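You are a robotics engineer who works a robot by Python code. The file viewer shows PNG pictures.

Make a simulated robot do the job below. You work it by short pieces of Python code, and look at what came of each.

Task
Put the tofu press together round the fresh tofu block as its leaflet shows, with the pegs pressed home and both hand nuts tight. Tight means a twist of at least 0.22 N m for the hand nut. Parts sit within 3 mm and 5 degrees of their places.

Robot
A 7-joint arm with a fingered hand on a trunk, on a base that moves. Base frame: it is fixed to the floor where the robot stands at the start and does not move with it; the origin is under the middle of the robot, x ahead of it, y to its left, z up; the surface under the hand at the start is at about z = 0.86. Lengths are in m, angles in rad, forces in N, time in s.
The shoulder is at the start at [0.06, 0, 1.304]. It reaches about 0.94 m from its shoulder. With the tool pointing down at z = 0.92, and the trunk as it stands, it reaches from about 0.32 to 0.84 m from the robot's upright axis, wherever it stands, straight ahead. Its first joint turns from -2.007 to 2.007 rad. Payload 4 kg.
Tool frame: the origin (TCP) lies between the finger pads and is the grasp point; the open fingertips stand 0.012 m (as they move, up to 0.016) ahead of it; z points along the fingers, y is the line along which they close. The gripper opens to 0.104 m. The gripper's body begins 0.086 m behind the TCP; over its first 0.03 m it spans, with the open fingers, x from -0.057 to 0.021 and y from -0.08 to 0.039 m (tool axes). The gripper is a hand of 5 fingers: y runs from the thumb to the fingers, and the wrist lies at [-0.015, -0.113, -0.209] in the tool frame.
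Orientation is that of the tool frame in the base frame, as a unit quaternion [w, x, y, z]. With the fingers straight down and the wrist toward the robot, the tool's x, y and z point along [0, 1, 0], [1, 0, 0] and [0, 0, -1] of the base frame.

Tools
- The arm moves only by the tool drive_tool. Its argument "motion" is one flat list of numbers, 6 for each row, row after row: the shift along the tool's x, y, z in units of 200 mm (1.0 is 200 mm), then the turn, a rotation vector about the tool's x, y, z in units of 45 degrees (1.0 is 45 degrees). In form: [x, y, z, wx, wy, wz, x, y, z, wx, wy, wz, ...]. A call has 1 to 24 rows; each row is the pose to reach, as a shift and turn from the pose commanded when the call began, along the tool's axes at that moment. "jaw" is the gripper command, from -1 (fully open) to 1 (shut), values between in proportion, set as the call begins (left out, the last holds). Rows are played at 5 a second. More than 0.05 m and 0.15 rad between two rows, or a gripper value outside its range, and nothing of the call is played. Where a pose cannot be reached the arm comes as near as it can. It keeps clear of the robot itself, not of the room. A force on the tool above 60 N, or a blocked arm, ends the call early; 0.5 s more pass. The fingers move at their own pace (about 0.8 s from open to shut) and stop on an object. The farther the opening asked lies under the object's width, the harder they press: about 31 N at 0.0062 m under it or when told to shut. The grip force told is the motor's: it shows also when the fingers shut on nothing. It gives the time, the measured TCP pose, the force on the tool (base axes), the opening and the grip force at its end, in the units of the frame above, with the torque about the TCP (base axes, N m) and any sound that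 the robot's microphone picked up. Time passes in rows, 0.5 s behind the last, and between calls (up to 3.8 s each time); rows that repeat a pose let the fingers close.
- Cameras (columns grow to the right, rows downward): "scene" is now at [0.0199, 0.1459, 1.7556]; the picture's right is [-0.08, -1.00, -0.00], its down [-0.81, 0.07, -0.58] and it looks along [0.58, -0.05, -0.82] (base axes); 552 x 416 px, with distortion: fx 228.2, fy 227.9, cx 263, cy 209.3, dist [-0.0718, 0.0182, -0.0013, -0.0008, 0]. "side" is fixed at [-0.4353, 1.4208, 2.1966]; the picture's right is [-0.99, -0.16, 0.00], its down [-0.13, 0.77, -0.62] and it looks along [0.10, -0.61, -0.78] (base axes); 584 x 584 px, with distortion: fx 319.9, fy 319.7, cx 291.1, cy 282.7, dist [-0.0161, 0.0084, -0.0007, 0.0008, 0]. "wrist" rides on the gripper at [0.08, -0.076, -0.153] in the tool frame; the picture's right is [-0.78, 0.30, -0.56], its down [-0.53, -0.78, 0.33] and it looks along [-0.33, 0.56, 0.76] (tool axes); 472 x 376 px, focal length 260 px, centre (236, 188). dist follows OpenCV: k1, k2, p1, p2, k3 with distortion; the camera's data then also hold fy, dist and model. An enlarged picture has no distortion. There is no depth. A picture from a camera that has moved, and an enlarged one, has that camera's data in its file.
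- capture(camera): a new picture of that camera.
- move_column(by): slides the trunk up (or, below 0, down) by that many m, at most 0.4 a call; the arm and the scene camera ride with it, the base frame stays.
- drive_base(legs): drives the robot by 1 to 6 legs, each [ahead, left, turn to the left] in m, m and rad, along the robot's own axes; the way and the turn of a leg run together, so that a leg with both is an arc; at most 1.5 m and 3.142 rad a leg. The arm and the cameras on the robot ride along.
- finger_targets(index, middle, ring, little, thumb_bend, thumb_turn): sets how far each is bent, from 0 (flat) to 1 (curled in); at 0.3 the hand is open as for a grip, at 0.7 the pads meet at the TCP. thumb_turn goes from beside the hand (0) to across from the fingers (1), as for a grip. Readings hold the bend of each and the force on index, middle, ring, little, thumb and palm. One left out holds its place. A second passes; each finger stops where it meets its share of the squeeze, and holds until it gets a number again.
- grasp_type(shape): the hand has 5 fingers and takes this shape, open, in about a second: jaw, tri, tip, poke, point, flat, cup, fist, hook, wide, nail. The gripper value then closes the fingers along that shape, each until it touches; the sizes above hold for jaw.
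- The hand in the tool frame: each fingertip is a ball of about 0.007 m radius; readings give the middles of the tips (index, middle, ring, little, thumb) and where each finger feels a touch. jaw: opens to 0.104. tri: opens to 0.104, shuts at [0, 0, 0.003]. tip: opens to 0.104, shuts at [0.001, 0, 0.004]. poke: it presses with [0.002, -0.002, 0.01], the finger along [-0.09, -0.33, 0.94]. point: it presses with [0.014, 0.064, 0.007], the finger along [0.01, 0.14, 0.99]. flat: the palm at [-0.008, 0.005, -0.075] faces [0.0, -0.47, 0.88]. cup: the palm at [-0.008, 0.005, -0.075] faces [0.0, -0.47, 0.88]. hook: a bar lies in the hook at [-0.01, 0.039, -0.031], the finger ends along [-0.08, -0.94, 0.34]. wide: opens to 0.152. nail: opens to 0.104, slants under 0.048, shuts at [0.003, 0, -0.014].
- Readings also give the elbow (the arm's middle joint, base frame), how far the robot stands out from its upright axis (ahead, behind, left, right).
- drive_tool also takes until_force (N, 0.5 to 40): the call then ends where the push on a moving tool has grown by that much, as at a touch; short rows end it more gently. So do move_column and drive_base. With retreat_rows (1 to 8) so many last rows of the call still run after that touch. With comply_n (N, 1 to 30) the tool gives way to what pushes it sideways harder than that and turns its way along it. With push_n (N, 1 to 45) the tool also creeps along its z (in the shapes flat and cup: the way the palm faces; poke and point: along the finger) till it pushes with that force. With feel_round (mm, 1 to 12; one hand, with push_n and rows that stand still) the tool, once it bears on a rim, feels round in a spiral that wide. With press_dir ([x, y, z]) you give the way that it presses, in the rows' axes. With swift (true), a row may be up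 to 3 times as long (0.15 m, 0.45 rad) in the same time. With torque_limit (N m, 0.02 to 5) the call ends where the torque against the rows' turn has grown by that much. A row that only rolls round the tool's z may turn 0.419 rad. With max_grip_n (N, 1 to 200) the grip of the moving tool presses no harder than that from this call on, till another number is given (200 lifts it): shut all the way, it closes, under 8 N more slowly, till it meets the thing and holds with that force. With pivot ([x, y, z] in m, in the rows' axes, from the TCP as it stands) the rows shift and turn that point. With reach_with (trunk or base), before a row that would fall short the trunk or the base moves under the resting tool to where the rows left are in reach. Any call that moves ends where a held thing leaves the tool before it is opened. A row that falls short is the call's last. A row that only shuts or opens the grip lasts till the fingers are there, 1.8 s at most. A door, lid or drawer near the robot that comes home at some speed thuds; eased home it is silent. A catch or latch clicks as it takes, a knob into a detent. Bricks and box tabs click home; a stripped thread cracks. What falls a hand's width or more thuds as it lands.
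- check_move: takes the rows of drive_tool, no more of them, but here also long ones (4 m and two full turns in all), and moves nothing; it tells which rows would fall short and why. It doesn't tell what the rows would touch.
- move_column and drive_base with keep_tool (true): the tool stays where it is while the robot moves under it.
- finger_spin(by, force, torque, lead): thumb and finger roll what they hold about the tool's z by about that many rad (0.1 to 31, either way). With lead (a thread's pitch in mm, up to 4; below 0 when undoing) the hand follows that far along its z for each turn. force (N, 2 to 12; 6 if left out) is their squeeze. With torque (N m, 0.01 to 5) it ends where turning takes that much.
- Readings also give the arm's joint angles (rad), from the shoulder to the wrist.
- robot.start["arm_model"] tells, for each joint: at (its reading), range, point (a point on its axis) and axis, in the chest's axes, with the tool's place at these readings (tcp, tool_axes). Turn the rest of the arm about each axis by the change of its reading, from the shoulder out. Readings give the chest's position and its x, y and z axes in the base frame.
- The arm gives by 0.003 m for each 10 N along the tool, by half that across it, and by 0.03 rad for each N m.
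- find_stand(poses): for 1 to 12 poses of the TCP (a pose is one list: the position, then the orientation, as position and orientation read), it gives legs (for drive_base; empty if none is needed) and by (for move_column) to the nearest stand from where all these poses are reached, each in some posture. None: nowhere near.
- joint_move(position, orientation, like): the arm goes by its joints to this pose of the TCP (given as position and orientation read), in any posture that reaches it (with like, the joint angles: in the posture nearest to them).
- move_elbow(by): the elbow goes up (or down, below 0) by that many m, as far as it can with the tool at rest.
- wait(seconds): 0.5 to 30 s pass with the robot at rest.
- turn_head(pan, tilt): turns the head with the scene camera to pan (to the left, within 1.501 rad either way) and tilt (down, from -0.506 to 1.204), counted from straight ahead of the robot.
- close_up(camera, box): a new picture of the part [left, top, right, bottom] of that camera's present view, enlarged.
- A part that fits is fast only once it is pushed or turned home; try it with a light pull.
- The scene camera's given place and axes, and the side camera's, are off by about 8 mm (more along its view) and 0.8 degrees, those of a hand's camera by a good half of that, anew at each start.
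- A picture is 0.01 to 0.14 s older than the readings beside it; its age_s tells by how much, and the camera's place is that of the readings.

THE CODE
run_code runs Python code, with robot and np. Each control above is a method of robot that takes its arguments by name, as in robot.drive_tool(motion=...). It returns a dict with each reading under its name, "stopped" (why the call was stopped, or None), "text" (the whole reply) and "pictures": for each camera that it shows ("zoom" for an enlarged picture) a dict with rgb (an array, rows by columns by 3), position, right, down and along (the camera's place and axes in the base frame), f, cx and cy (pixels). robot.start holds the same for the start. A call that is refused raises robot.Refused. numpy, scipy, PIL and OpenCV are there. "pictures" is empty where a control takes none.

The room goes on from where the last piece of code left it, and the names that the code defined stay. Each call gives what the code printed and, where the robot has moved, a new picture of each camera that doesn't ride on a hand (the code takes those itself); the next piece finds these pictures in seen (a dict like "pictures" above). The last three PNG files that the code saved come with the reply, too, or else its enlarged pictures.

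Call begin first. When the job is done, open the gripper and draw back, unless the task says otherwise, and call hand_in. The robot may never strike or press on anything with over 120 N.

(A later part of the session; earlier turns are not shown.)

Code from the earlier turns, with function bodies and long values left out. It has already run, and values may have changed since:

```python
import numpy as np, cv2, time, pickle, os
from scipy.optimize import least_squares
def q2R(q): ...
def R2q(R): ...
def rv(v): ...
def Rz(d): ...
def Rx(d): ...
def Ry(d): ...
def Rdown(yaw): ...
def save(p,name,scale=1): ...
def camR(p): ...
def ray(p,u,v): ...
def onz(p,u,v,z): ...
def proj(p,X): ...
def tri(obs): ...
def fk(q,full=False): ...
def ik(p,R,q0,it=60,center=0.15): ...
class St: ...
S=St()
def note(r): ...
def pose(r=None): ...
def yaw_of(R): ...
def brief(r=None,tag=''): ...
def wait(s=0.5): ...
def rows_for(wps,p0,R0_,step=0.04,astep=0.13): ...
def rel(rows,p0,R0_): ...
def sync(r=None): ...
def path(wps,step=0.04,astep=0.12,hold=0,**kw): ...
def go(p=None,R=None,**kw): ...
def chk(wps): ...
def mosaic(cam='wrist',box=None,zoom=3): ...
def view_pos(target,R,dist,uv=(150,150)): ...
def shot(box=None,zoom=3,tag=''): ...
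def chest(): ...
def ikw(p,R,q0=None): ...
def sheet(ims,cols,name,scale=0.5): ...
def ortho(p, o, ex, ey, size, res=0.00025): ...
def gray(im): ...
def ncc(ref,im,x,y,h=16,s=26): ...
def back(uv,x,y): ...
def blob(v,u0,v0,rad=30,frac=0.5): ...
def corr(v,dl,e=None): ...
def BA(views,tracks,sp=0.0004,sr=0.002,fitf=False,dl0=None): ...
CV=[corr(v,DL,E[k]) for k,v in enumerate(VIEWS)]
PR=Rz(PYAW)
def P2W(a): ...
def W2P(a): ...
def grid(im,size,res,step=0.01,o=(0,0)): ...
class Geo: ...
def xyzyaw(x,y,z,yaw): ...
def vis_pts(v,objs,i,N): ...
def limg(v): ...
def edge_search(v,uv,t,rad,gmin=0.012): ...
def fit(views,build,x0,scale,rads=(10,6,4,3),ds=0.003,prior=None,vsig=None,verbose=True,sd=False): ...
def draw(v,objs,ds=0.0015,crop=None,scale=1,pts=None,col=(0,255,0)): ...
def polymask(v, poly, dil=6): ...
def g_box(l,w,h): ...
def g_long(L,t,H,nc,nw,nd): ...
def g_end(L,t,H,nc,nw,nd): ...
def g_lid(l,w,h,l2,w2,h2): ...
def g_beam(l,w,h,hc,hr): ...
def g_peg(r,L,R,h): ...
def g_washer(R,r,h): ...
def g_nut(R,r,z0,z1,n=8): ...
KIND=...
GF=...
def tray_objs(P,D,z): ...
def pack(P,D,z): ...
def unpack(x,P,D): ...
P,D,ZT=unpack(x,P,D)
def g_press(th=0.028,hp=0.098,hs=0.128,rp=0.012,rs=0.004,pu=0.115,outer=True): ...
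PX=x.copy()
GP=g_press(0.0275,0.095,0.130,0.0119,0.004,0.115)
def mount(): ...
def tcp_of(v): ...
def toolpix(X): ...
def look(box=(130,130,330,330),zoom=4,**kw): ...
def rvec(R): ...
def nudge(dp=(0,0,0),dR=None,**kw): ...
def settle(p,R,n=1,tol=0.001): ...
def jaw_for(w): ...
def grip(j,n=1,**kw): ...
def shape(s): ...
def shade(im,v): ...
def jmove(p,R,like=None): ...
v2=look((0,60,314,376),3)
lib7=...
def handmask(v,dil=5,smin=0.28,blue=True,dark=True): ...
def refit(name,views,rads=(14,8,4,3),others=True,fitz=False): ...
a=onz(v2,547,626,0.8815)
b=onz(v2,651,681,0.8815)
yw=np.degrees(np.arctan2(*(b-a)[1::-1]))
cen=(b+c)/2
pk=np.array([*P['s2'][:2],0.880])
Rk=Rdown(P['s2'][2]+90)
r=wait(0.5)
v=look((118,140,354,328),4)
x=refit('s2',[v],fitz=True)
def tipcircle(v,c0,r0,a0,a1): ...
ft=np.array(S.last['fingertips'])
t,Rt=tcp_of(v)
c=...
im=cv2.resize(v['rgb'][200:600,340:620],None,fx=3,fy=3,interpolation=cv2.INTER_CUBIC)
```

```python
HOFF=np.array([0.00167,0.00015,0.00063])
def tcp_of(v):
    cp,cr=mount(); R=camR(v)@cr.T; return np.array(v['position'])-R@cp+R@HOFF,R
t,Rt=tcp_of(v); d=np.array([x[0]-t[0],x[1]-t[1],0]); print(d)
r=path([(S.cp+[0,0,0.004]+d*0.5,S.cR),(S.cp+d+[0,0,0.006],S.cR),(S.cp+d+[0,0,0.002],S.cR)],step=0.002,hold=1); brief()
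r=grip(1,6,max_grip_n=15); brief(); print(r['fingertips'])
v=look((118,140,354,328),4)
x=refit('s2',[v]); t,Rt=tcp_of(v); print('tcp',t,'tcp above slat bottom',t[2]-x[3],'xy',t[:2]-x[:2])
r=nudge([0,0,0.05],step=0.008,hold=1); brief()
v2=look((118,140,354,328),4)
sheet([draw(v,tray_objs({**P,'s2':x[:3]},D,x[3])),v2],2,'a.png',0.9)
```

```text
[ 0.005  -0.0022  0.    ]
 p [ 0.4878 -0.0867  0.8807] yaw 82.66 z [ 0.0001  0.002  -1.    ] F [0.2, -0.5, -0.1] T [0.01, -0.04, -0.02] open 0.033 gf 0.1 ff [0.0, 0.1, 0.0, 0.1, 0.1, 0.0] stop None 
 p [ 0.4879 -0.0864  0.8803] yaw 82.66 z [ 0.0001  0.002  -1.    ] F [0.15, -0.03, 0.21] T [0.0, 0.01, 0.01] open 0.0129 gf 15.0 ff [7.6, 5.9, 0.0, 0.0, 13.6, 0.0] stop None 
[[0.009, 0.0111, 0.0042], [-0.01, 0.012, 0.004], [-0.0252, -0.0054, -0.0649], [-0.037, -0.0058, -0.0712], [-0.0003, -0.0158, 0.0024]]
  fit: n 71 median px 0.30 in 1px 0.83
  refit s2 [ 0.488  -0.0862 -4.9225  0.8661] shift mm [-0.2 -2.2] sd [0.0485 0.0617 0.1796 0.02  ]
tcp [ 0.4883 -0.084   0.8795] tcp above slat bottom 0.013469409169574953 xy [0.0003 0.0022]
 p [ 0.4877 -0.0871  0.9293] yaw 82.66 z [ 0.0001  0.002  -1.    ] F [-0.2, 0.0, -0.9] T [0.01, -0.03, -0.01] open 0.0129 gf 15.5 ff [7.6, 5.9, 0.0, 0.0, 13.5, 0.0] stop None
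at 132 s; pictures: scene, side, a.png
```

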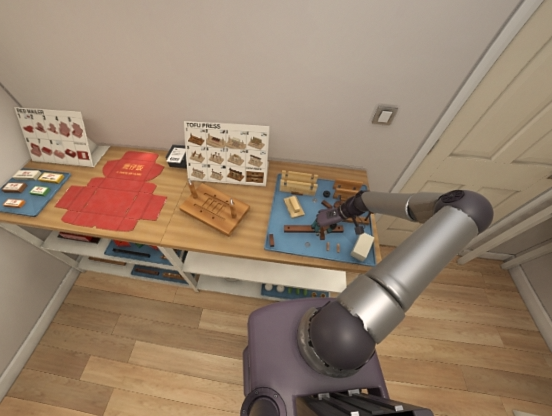

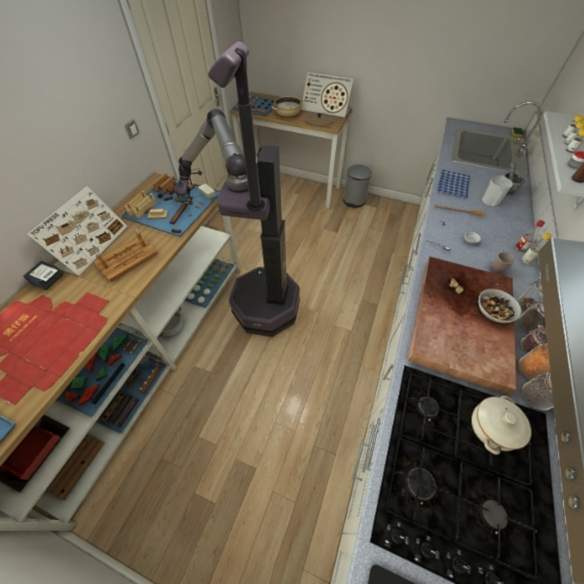

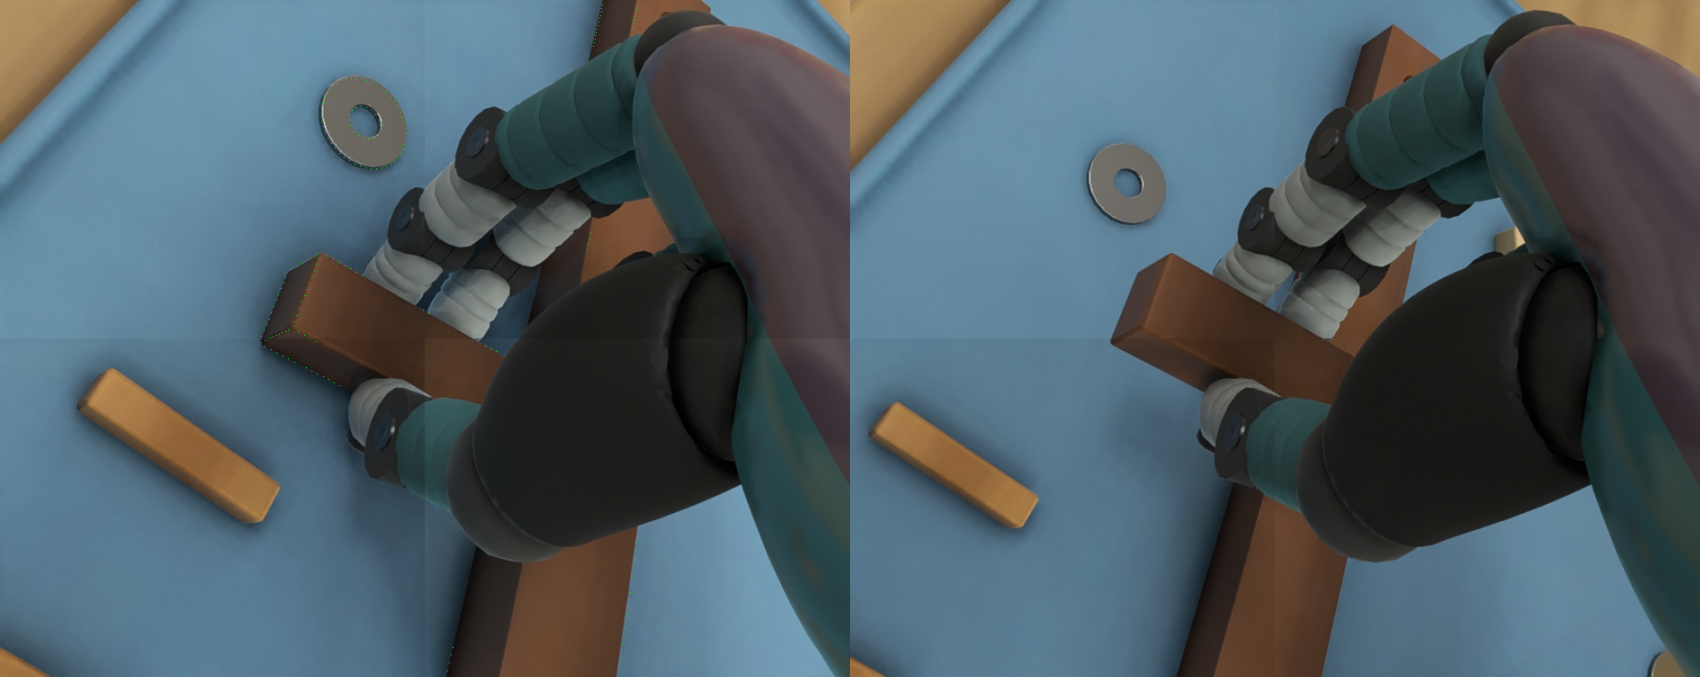

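```python
lib8=r'''
PLACED={}   # name -> (p,R) in the press frame
def PP(): return np.array(PX[:3]),Rz(PX[3])
def geo(name): return GF[KIND[name]](*D[KIND[name]])
def static_objs(skip=()):
    p,R=PP(); return [(GP,(p,R))]+[(geo(k),(p+R@a,R@b)) for k,(a,b) in PLACED.items() if k not in skip]
def fit_inhand(v,name,rel0,sp=1.0,sr=3.0,rads=(10,6,3),extra=()):
    t,Rt=tcp_of(v); g=geo(name); p0=t+Rt@rel0[0]; R0_=Rt@rel0[1]
    x,_=fit([v],lambda x:[(g,(p0+x[:3],rv(np.radians(x[3:]))@R0_))]+list(extra),np.zeros(6),[0.001]*3+[1]*3,rads=rads,ds=0.001,prior=[sp]*3+[sr]*3)
    print('  in hand change mm',(x[:3]*1000).round(2),'deg',x[3:].round(2),'sd',(fit.sd*[1000,1000,1000,1,1,1]).round(2))
    return Rt.T@(p0+x[:3]-t),Rt.T@rv(np.radians(x[3:]))@R0_
def locate(v,skip=(),occl=(),rads=(12,7,4,3),vsig=(0.001,0.002),ds=0.002):
    st=static_objs(skip); oc=[]
    for g,T in occl:
        g2=Geo(); g2.box=g.box; g2.cyl=g.cyl; oc.append((g2,T))
    x,V=fit([v],lambda x:st+oc,[0],[1],rads=rads,ds=ds,vsig=vsig); print('  view corr',fit.E.round(2)); return V[0]
def held(v,rel):
    t,Rt=tcp_of(v); return t+Rt@rel[0],Rt@rel[1]
def inpress(T):
    p,R=PP(); return R.T@(T[0]-p),R.T@T[1]
def toworld(a,b=np.eye(3)):
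    p,R=PP(); return p+R@np.array(a,float),R@b
def tool_for(T,rel):
    R=T[1]@rel[1].T; return T[0]-R@rel[0],R
def err_to(T,tgt):
    a,b=inpress(T); return (a-tgt[0])*1000,np.degrees(rvec(b@tgt[1].T))
def headshot(X,half=0.1,cam='scene',zoom=6):
    p=robot.capture(camera=cam)['pictures'][cam]; c=proj(p,X)[0]; W,H={'scene':(552,416),'side':(584,584)}[cam]
    w,h=W/zoom,H/zoom; x0=np.clip(c[0]-w/2,0,W-w); y0=np.clip(c[1]-h/2,0,H-h)
    z=dict(robot.close_up(camera=cam,box=[x0,y0,x0+w,y0+h])['pictures']['zoom']); z['cx']-=0.5; z['cy']-=0.5
    z['tcp']=(np.array(X,float),np.eye(3)); return z
'''
open('/workdir/lib8.py','w').write(lib8); exec(lib8)
t,Rt=tcp_of(v); rel0=(Rt.T@(np.array([x[0],x[1],ZT])-t),Rt.T@Rz(x[2]))
REL=fit_inhand(v2,'s2',rel0,sp=0.5,sr=5); print(REL)
save(draw(v2,[(geo('s2'),held(v2,REL))],crop=[0],scale=3),'a.png')
TGT=(np.array([0.0145,0,-0.006]),Rz(-90))
pt,Rt_=tool_for(toworld(TGT[0]+[0,0,0.014],TGT[1]),REL); print(pt,yaw_of(Rt_),Rt_[:,2])
```

```text
fit: n 120 median px 0.23 in 1px 0.97
  in hand change mm [ 0.15  0.06 -0.55] deg [-1.26  0.39 -0.  ] sd [0.13 0.15 0.34 0.27 0.26 0.17]
(array([-0.0002, -0.0021,  0.014 ]), array([[-0.9992,  0.0407, -0.0016],
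       [ 0.0406,  0.9989,  0.0232],
       [ 0.0025,  0.0231, -0.9997]]))
[0.6994 0.3946 0.9132] 53.49851049681056 [ 0.0151  0.0177 -0.9997]
at 132 s; pictures: a.png
```

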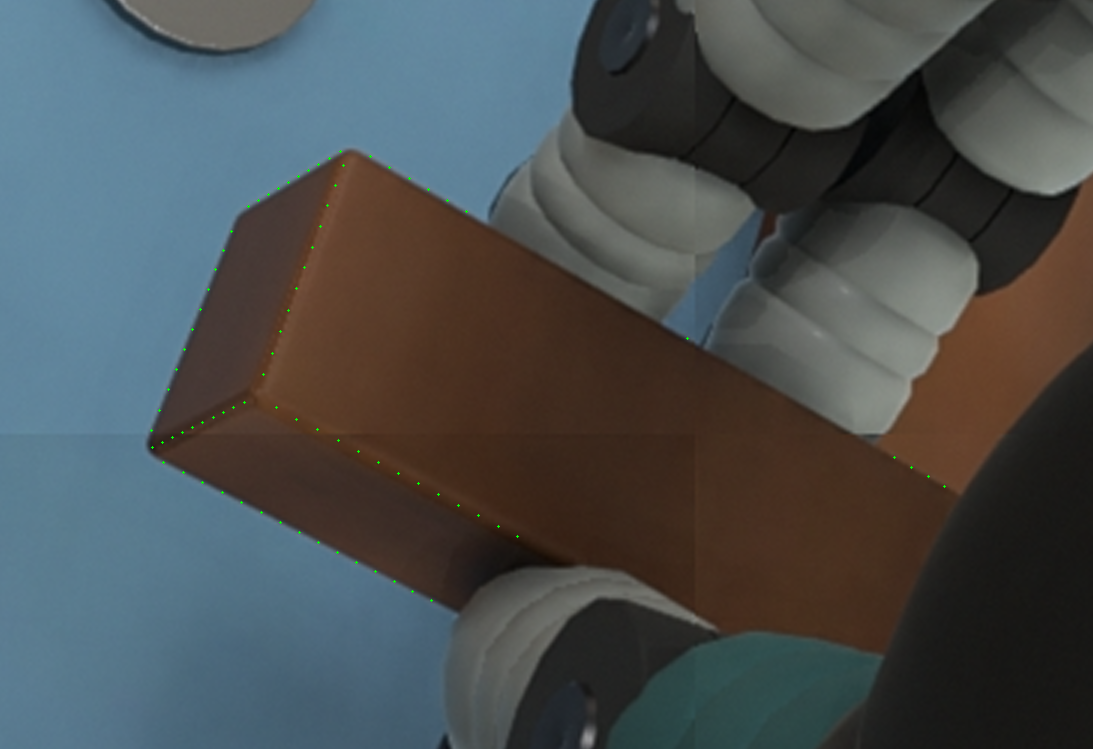

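```python
r=path([([S.cp[0],S.cp[1],1.08],S.cR),([pt[0],pt[1],1.08],Rt_)],step=0.03,astep=0.1); brief(); print(r['joint angles'],r['elbow'])
r=go(pt+[0,0,0.02],Rt_,step=0.025); r=go(pt,Rt_,step=0.004,hold=1); brief(); print(r['joint angles'],r['elbow'])
v=look((70,110,306,392),4,blue=False)
vl=locate(v,occl=[(geo('s2'),held(v,REL))])
REL2=fit_inhand(vl,'s2',REL,sp=0.3,sr=1)
T=held(vl,REL2); print(err_to(T,TGT))
save(shade(draw(vl,static_objs()+[(geo('s2'),T)]),vl),'a.png')
h=headshot(T[0]); save(draw(h,static_objs()+[(geo('s2'),T)],scale=2),'b.png')
```

```text
p [0.7    0.3925 1.0771] yaw 53.38 z [ 0.0145  0.0184 -0.9997] F [-0.5, 0.3, 0.1] T [0.0, -0.02, 0.01] open 0.0129 gf 15.3 ff [8.1, 6.0, 0.0, 0.0, 14.0, 0.1] stop None 
[-0.216, 1.134, 0.384, 0.991, 0.086, 0.485, -0.717] [0.3793, 0.1178, 1.4493]
 p [0.7011 0.3929 0.9116] yaw 53.53 z [ 0.0164  0.0178 -0.9997] F [0.3, 0.8, -0.6] T [-0.02, 0.01, 0.0] open 0.0129 gf 15.2 ff [8.5, 5.8, 0.1, 0.1, 14.2, 0.0] stop None 
[-0.22, 1.497, 0.443, 0.805, 0.058, 0.342, -0.85] [0.4091, 0.1264, 1.3274]
  fit: n 767 median px 0.56 in 1px 0.88
  view corr [[-0.06  1.85  0.49  0.77 -0.58  0.93]]
  fit: n 143 median px 0.21 in 1px 0.78
  in hand change mm [-0.04 -0.18 -0.12] deg [0.51 0.55 0.96] sd [0.14 0.08 0.23 0.25 0.26 0.17]
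(array([ 1.2578, -0.4411, 12.0942]), array([ 0.7866, -0.1853,  0.9835]))
at 141 s; pictures: scene, side, a.png, b.png
```

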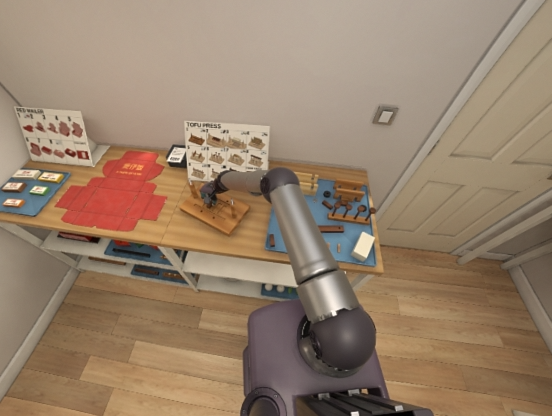

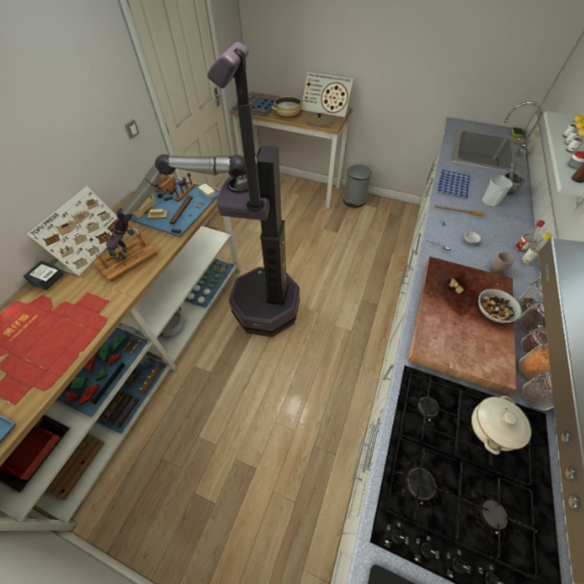

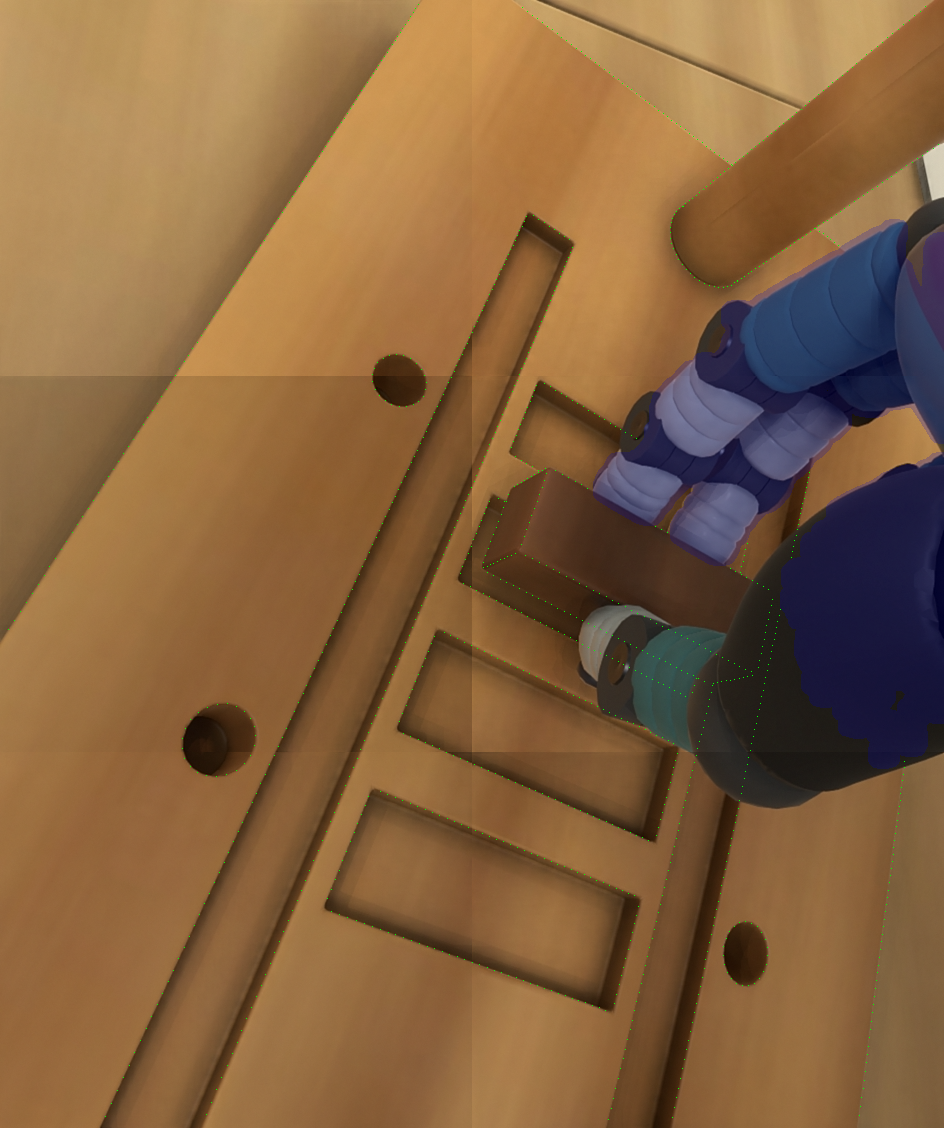

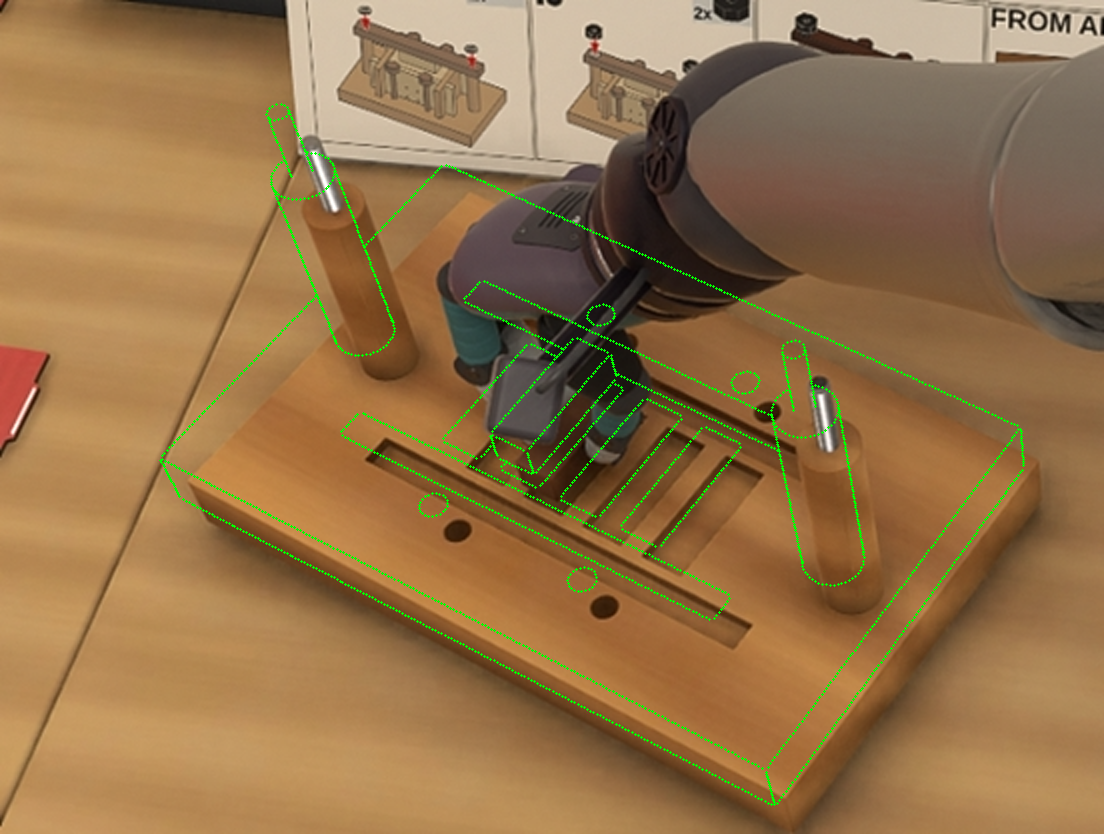

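```python
lib9=r'''
def handmask(v,dil=5,smin=0.28,blue=True,sdark=0.42):
    im=cv2.GaussianBlur(v['rgb'],(0,0),1.5).astype(np.float32)/255; h=cv2.cvtColor(im,cv2.COLOR_RGB2HSV)
    wood=(h[...,0]>3)&(h[...,0]<np.where(h[...,2]<0.33,38,62))&(h[...,1]>np.where(h[...,2]<0.33,sdark,smin)); bl=(h[...,0]>195)&(h[...,0]<225)&(h[...,1]>0.2)
    m=(~(wood|(bl if blue else False))).astype(np.uint8)
    k=int(v['f']/780*9)|1; K=cv2.getStructuringElement(cv2.MORPH_ELLIPSE,(k,k))
    m=cv2.morphologyEx(cv2.morphologyEx(m,cv2.MORPH_OPEN,K),cv2.MORPH_CLOSE,K)
    n,l,st,ce=cv2.connectedComponentsWithStats(m)
    keep=[i for i in range(1,n) if st[i,4]>(v['f']/780)**2*2500]
    m=np.isin(l,keep).astype(np.uint8)
    return cv2.dilate(m,np.ones((2*dil+1,2*dil+1),np.uint8))>0
def g_press2(L=0.29,W=0.18,th=0.0275,pl=0.057,pw=0.019,gl=0.181,gw=0.013,hr=0.0055,hp=0.095,rp=0.012,hs=0.13,rs=0.004):
    g=Geo(); g.add_box((0,0,-th/2),(L,W,th),True)
    for u in(-0.0435,-0.0145,0.0145,0.0435): g.rect(u,0,pw,pl,0)
    for v in(-0.0395,0.0395): g.rect(0,v,gl,gw,0)
    for u in(-0.036,0.036):
        for v in(-0.055,0.055): g.circ.append((u,v,hr,0))
    for u in(-0.115,0.115): g.add_cyl(u,0,rp,0,hp); g.add_cyl(u,0,rs,hp,hs,bot=False)
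    return g
'''
open('/workdir/lib9.py','w').write(lib9); exec(lib9)
v['mask']=handmask(v,blue=False); vl['mask']=v['mask']
sel=[CV[k] for k in (0,2,3,5,6,7,9,14,15)]
x,PF=fit(sel,lambda x:[(g_press2(*x[4:]),xyzyaw(*x[:4]))],[*PX[:4],0.29,0.18,0.0275,0.057,0.019,0.181,0.013,0.0055,0.095,0.012,0.13,0.004],[0.001]*3+[1]+[0.001]*12,rads=(4,3),ds=0.004,prior=10,vsig=(0.0003,0.001))
print(x[:4],(x[4:]*1000).round(2)); PX=x.copy(); GP=g_press2(*x[4:])
vl=locate(v,occl=[(geo('s2'),held(v,REL))])
REL2=fit_inhand(vl,'s2',REL,sp=0.3,sr=1)
T=held(vl,REL2); print(err_to(T,TGT))
save(shade(draw(vl,static_objs()+[(geo('s2'),T)],scale=2),vl)[700:1700,700:1888],'a.png')
```

```text
fit: n 7676 median px 0.13 in 1px 0.94
[ 0.6904  0.381   0.8909 55.8295] [289.95 179.65  27.32  57.34  19.25 181.37  13.35   5.38  94.51  11.87 129.24   3.93]
  fit: n 733 median px 0.29 in 1px 0.94
  view corr [[ 0.01  1.72  0.2  -0.12 -2.39  0.26]]
  fit: n 117 median px 0.19 in 1px 0.82
  in hand change mm [-0.04 -0.18 -0.1 ] deg [0.56 0.52 0.93] sd [0.14 0.09 0.24 0.26 0.27 0.19]
(array([ 1.2422, -0.4863, 12.0484]), array([ 0.6654, -0.2576,  0.9128]))
at 141 s; pictures: a.png
```

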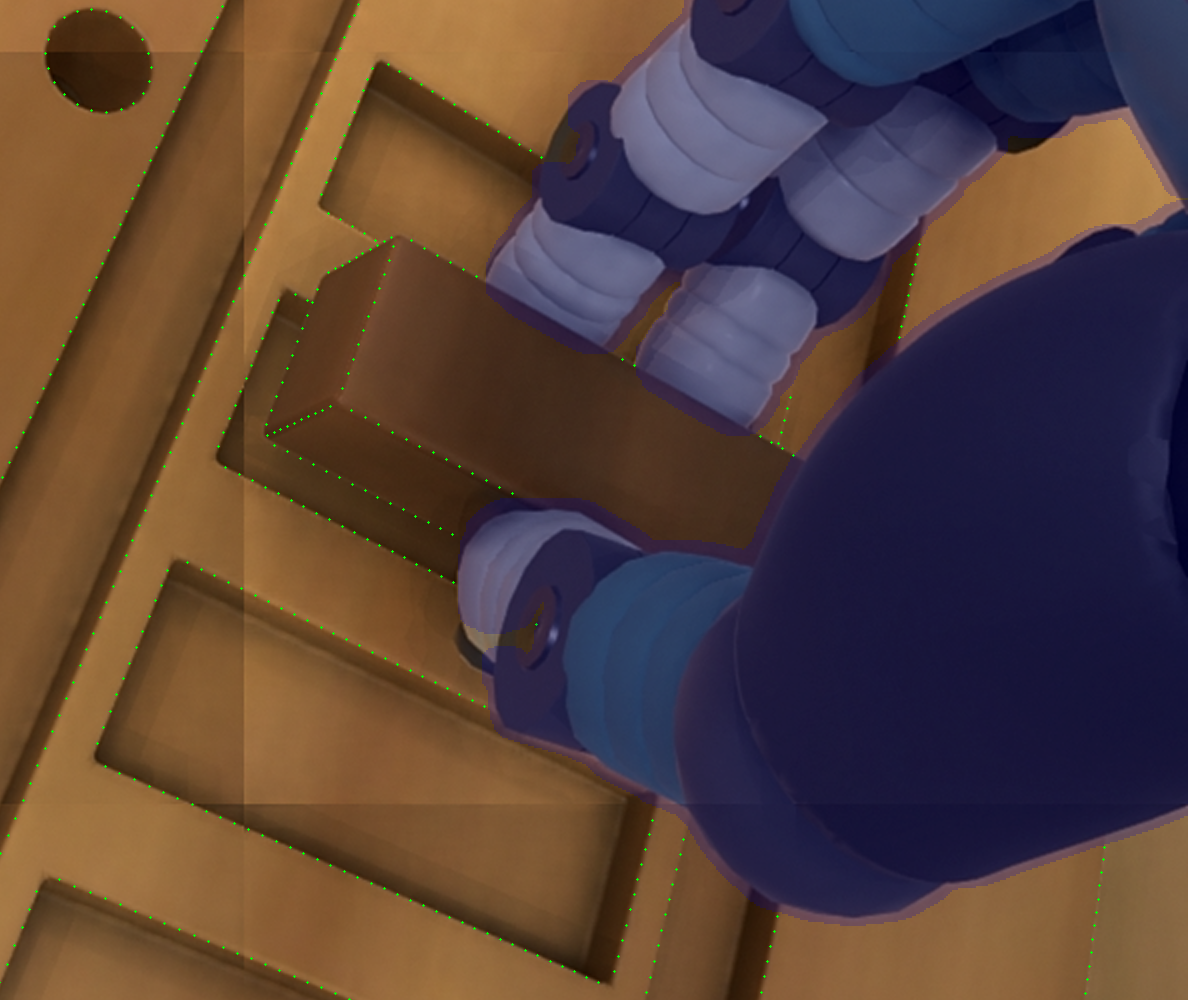

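```python
lib10=r'''
class Hd: pass
H=Hd()
def measure(box=None,zoom=None,sp=0.3,sr=0.7,refit=True,show=None,mk=None,rads=(10,6,3)):
    v=look(box or H.box,zoom or H.zoom,**(mk or H.mk)); g=geo(H.name)
    vl=locate(v,occl=[(g,held(v,H.rel))])
    if refit:
        oc=[]
        for g1,T1 in static_objs():
            g2=Geo(); g2.box=g1.box; g2.cyl=g1.cyl; oc.append((g2,T1))
        if getattr(H,'sunk',False): oc=oc[1:]
        H.rel=fit_inhand(vl,H.name,H.rel,sp=sp,sr=sr,extra=oc,rads=rads)
    H.T=held(vl,H.rel); H.v=vl; e=err_to(H.T,H.tgt); H.e=e
    print('  PART err mm',e[0].round(2),'deg',e[1].round(2),'| tcp',tcp_of(vl)[0],'cmd',S.cp)
    if show:
        o=static_objs()+[(g,H.T)]; save(draw(vl,o,crop=[len(o)-1],scale=show[1]),show[0])
    return e
def correct(h,off=(0,0),rot=True,dR=None,**kw):
    want=toworld(H.tgt[0]+[off[0],off[1],h],H.tgt[1] if dR is None else dR@H.tgt[1])
    if not rot: want=(want[0],H.T[1])
    p1,R1=tool_for(want,H.rel); p0,R0_=tcp_of(H.v)
    kw.setdefault('step',0.002); kw.setdefault('hold',1)
    return nudge(p1-p0,R1@R0_.T,**kw)
'''
open('/workdir/lib10.py','w').write(lib10); exec(lib10)
H.name='s2'; H.rel=REL2; H.T=T; H.v=vl; H.tgt=TGT; H.box=(70,150,306,338); H.zoom=4; H.mk=dict(blue=False)
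correct(0.010); measure()
correct(0.008); measure(show=('a.png',3))
```

```text
fit: n 558 median px 0.25 in 1px 0.98
  view corr [[-0.6   0.34 -0.43 -1.2  -2.25  1.73]]
  fit: n 110 median px 0.17 in 1px 0.88
  in hand change mm [-0.02 -0.01 -0.07] deg [-0.15  0.21  0.1 ] sd [0.15 0.09 0.24 0.25 0.26 0.18]
  PART err mm [-0.03 -0.62 10.48] deg [0.07 0.48 0.31] | tcp [0.6999 0.3945 0.9096] cmd [0.6982 0.394  0.9112]
  fit: n 554 median px 0.25 in 1px 0.96
  view corr [[-0.91  0.83 -0.1  -1.31 -1.2   1.81]]
  fit: n 118 median px 0.34 in 1px 0.90
  in hand change mm [-0.38 -0.29  0.07] deg [-1.19  1.05  0.44] sd [0.15 0.09 0.25 0.25 0.26 0.19]
  PART err mm [-1.66 -0.02  8.23] deg [-0.03  1.68  0.19] | tcp [0.6988 0.3937 0.9073] cmd [0.6977 0.3943 0.9087]
at 142 s; pictures: scene, side, a.png
```

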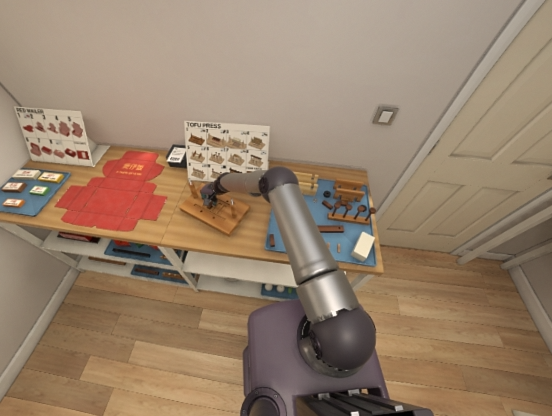

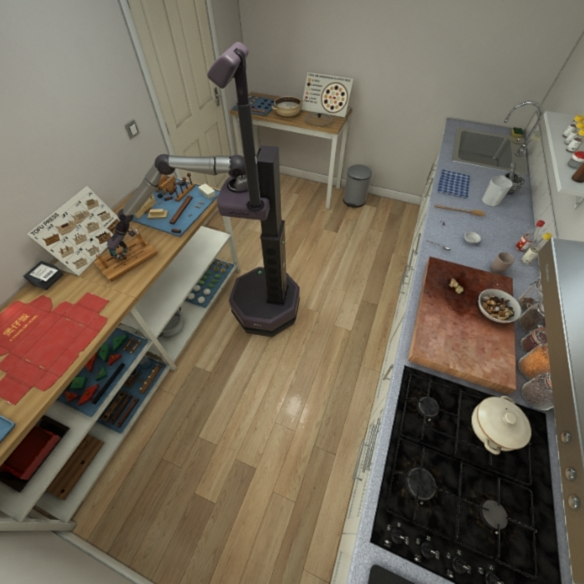

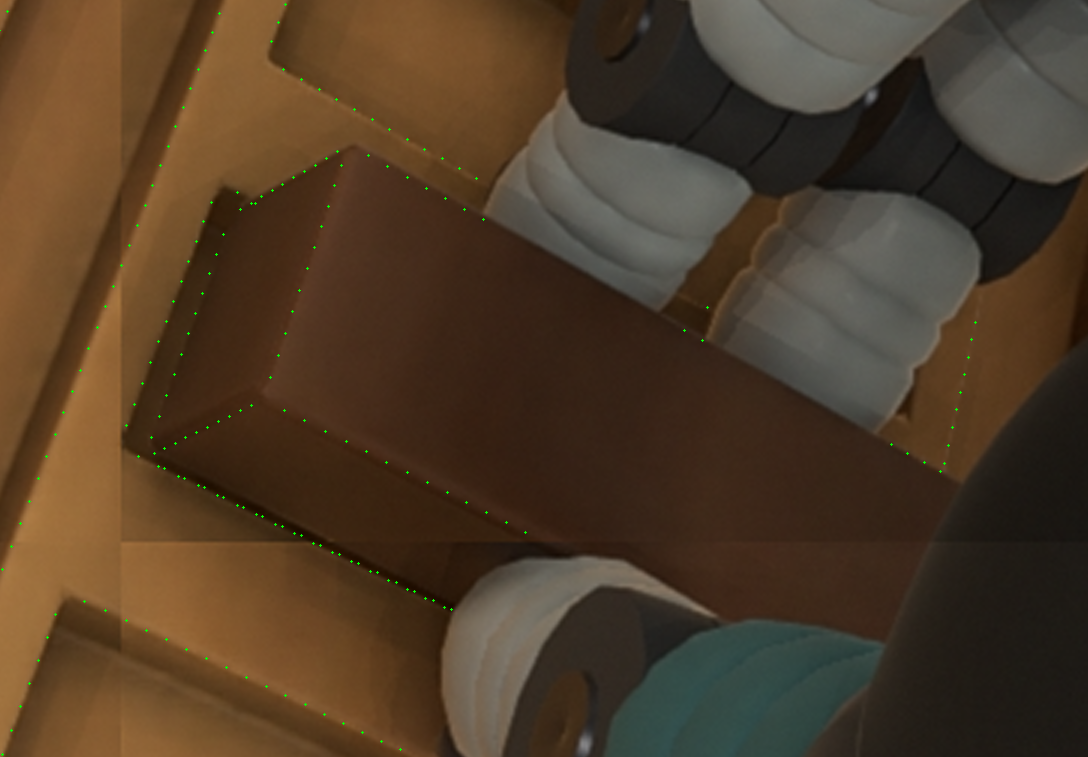

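```python
H.rel=REL2; H.T=held(H.v,H.rel); print(err_to(H.T,H.tgt))
for i in range(3):
    correct(0.0075,rot=(i==0)); e=measure(refit=False)
    if np.abs(e[0][:2]).max()<0.3: break
```

```text
(array([-1.1853, -0.182 ,  8.2336]), array([-0.318 , -0.1442, -0.3546]))
  fit: n 549 median px 0.26 in 1px 0.97
  view corr [[-0.32  0.04 -0.08 -1.51 -3.08 -0.51]]
  PART err mm [ 0.02 -0.36  6.37] deg [0.12 0.02 0.04] | tcp [0.6997 0.3946 0.9055] cmd [0.6982 0.3953 0.908 ]
  fit: n 557 median px 0.29 in 1px 0.92
  view corr [[ 0.64 -0.88 -0.69 -0.84 -1.88 -2.56]]
  PART err mm [0.52 1.05 8.19] deg [0.11 0.02 0.1 ] | tcp [0.6988 0.3958 0.9073] cmd [0.6979 0.3955 0.9091]
  fit: n 554 median px 0.26 in 1px 0.96
  view corr [[-1.19  0.31 -0.75 -0.18 -1.57 -0.7 ]]
  PART err mm [0.04 0.27 8.03] deg [0.12 0.05 0.11] | tcp [0.6992 0.395  0.9071] cmd [0.6985 0.3945 0.9084]
at 144 s; pictures: scene, side, 363_zoom.png, 364_zoom.png, 365_zoom.png
```

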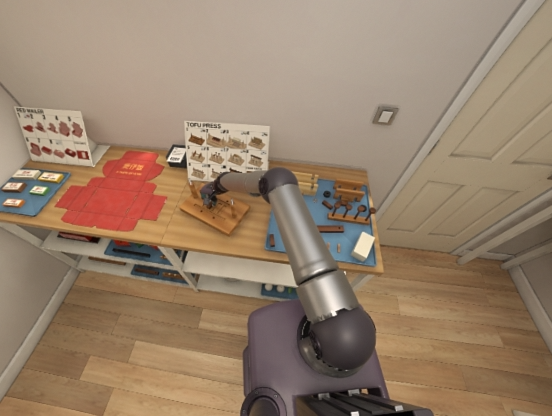

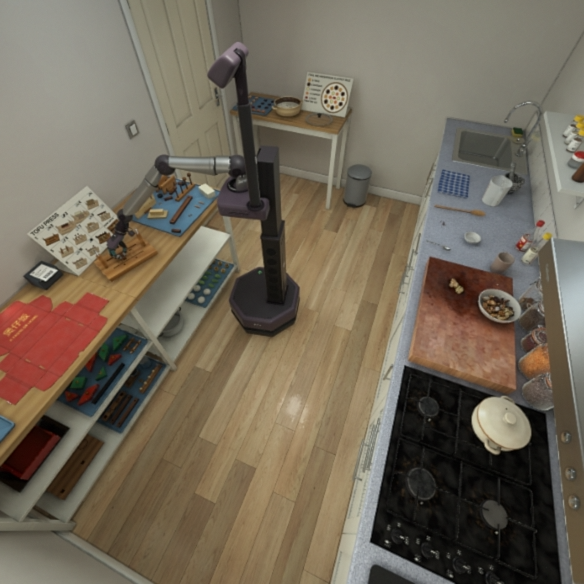

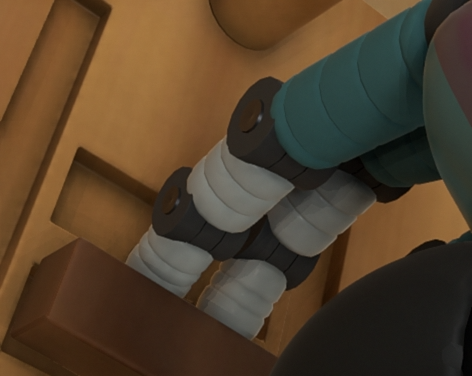

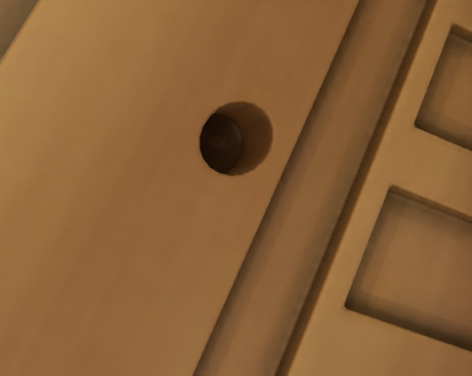

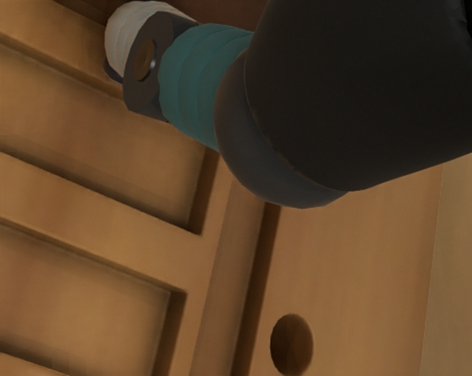

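```python
r=nudge([0,0,-0.007],step=0.0007,until_force=2.5); brief()
e=measure(refit=False,show=('a.png',3))
```

```text
p [0.7005 0.3935 0.9043] yaw 52.81 z [ 0.0196  0.0082 -0.9998] F [0.2, -0.4, 0.9] T [0.0, 0.05, 0.02] open 0.0129 gf 15.1 ff [8.6, 6.3, 0.1, 0.0, 15.1, 0.1] stop stopped in row 8: the force on the tool changed by as much as was asked; the commanded pose now lies on the row's line, as far along as the tool got 
  fit: n 542 median px 0.26 in 1px 0.97
  view corr [[-0.56 -0.01  0.59 -1.38 -0.63 -0.82]]
  PART err mm [-0.12  0.18  4.24] deg [0.15 0.04 0.15] | tcp [0.6992 0.3948 0.9033] cmd [0.7005 0.3935 0.9043]
at 146 s; pictures: scene, side, a.png
```

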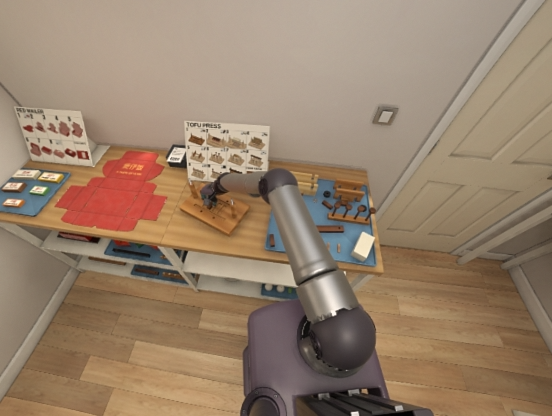

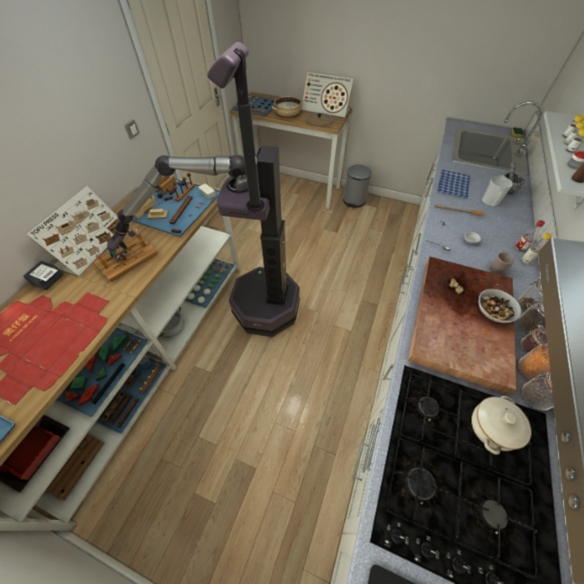

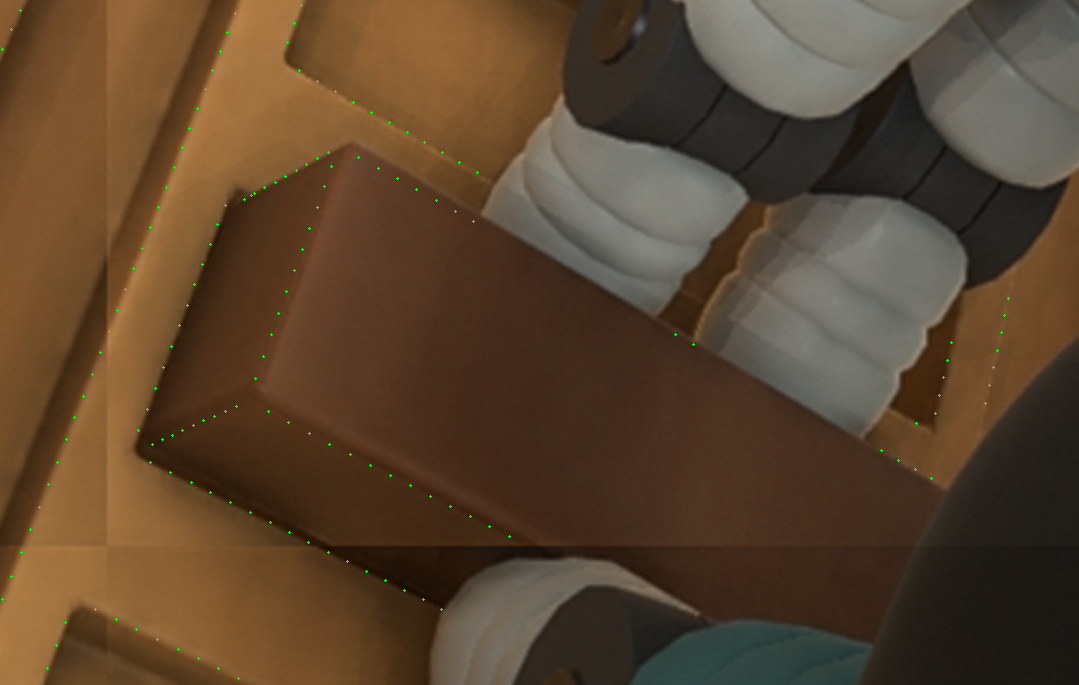

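```python
r=grip(jaw_for(0.027),5); brief()
r=nudge([0,0,0.03],step=0.006); r=nudge(PR@[-0.03,-0.03,0.03],step=0.02,hold=1); brief()
lib11=r'''
def check(name,tgt,box=(70,100,306,288),zoom=4,show=('a.png',2),mk=dict(blue=False),sp=3,sr=3,v=None,rads=(14,8,4,3),skipbase=False):
    v=v or look(box,zoom,**mk); g=geo(name); T0=toworld(*tgt)
    vl=locate(v,skip=(name,),occl=[(g,T0)]); oc=[]
    for g1,T1 in static_objs((name,)):
        g2=Geo(); g2.box=g1.box; g2.cyl=g1.cyl; oc.append((g2,T1))
    x,_=fit([vl],lambda x:[(g,(T0[0]+x[:3],rv(np.radians(x[3:]))@T0[1]))]+oc,np.zeros(6),[0.001]*3+[1]*3,rads=rads,ds=0.001,prior=[sp]*3+[sr]*3)
    T=(T0[0]+x[:3],rv(np.radians(x[3:]))@T0[1]); e=err_to(T,tgt); print('  CHECK',name,'mm',e[0].round(2),'deg',e[1].round(2),'sd',(fit.sd*[1000,1000,1000,1,1,1]).round(2))
    o=static_objs((name,))+[(g,T)]
    if show: save(draw(vl,o,crop=[len(o)-1],scale=show[1]),show[0])
    check.v=vl; return inpress(T)
'''
open('/workdir/lib11.py','w').write(lib11); exec(lib11)
res=check('s2',TGT,show=('a.png',3))
```

```text
p [0.7005 0.3936 0.9043] yaw 52.81 z [ 0.0196  0.0082 -0.9998] F [0.09, 0.03, 0.23] T [0.04, 0.02, 0.0] open 0.028 gf 0.1 ff [0.1, 0.1, 0.0, 0.0, 0.0, 0.0] stop None 
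 p [0.7061 0.3516 0.965 ] yaw 52.81 z [ 0.0196  0.0082 -0.9998] F [0.1, -0.2, -0.7] T [-0.02, 0.02, -0.01] open 0.028 gf 0.0 ff [0.0, 0.0, 0.1, 0.1, 0.0, 0.0] stop None 
  fit: n 849 median px 0.17 in 1px 0.99
  view corr [[-1.42  1.19 -1.22 -0.88 -1.24 -0.35]]
  fit: n 186 median px 0.28 in 1px 0.79
  CHECK s2 mm [-2.57  1.03  4.48] deg [-4.77  3.01 -2.24] sd [0.28 0.15 0.45 0.34 0.49 0.24]
at 151 s; pictures: scene, side, a.png
```

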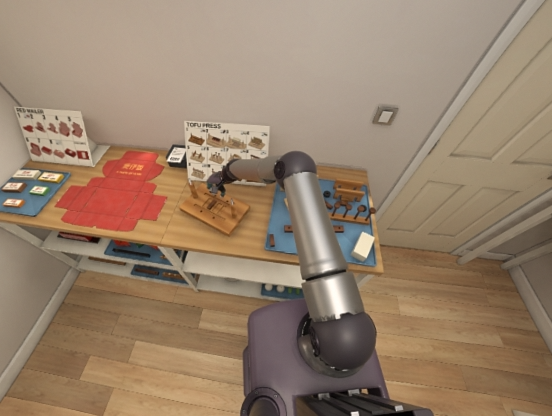

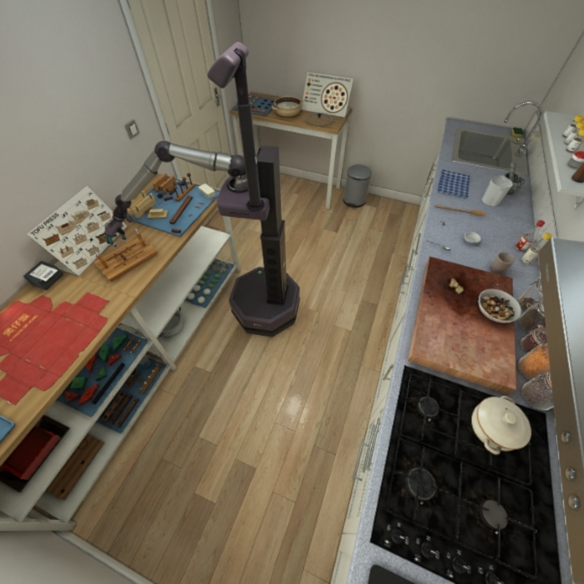

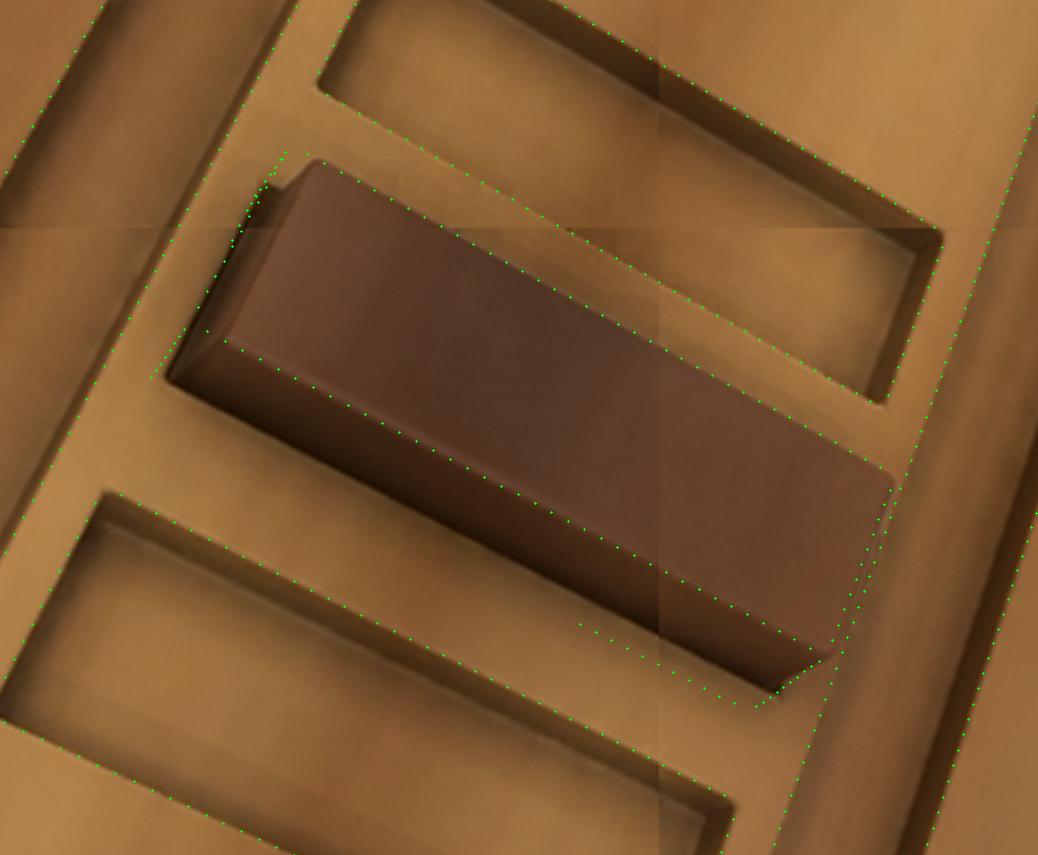

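```python
o=static_objs()+[(geo('s2'),toworld(*TGT))]
save(draw(check.v,o,crop=[1],scale=3),'a.png')
h=headshot(toworld([0,0,0])[0]); save(h,'b.png',2)
h2=headshot(toworld([0,0,0])[0],cam='side'); save(h2,'c.png',2)
```

```text
at 151 s; pictures: a.png, b.png, c.png
```

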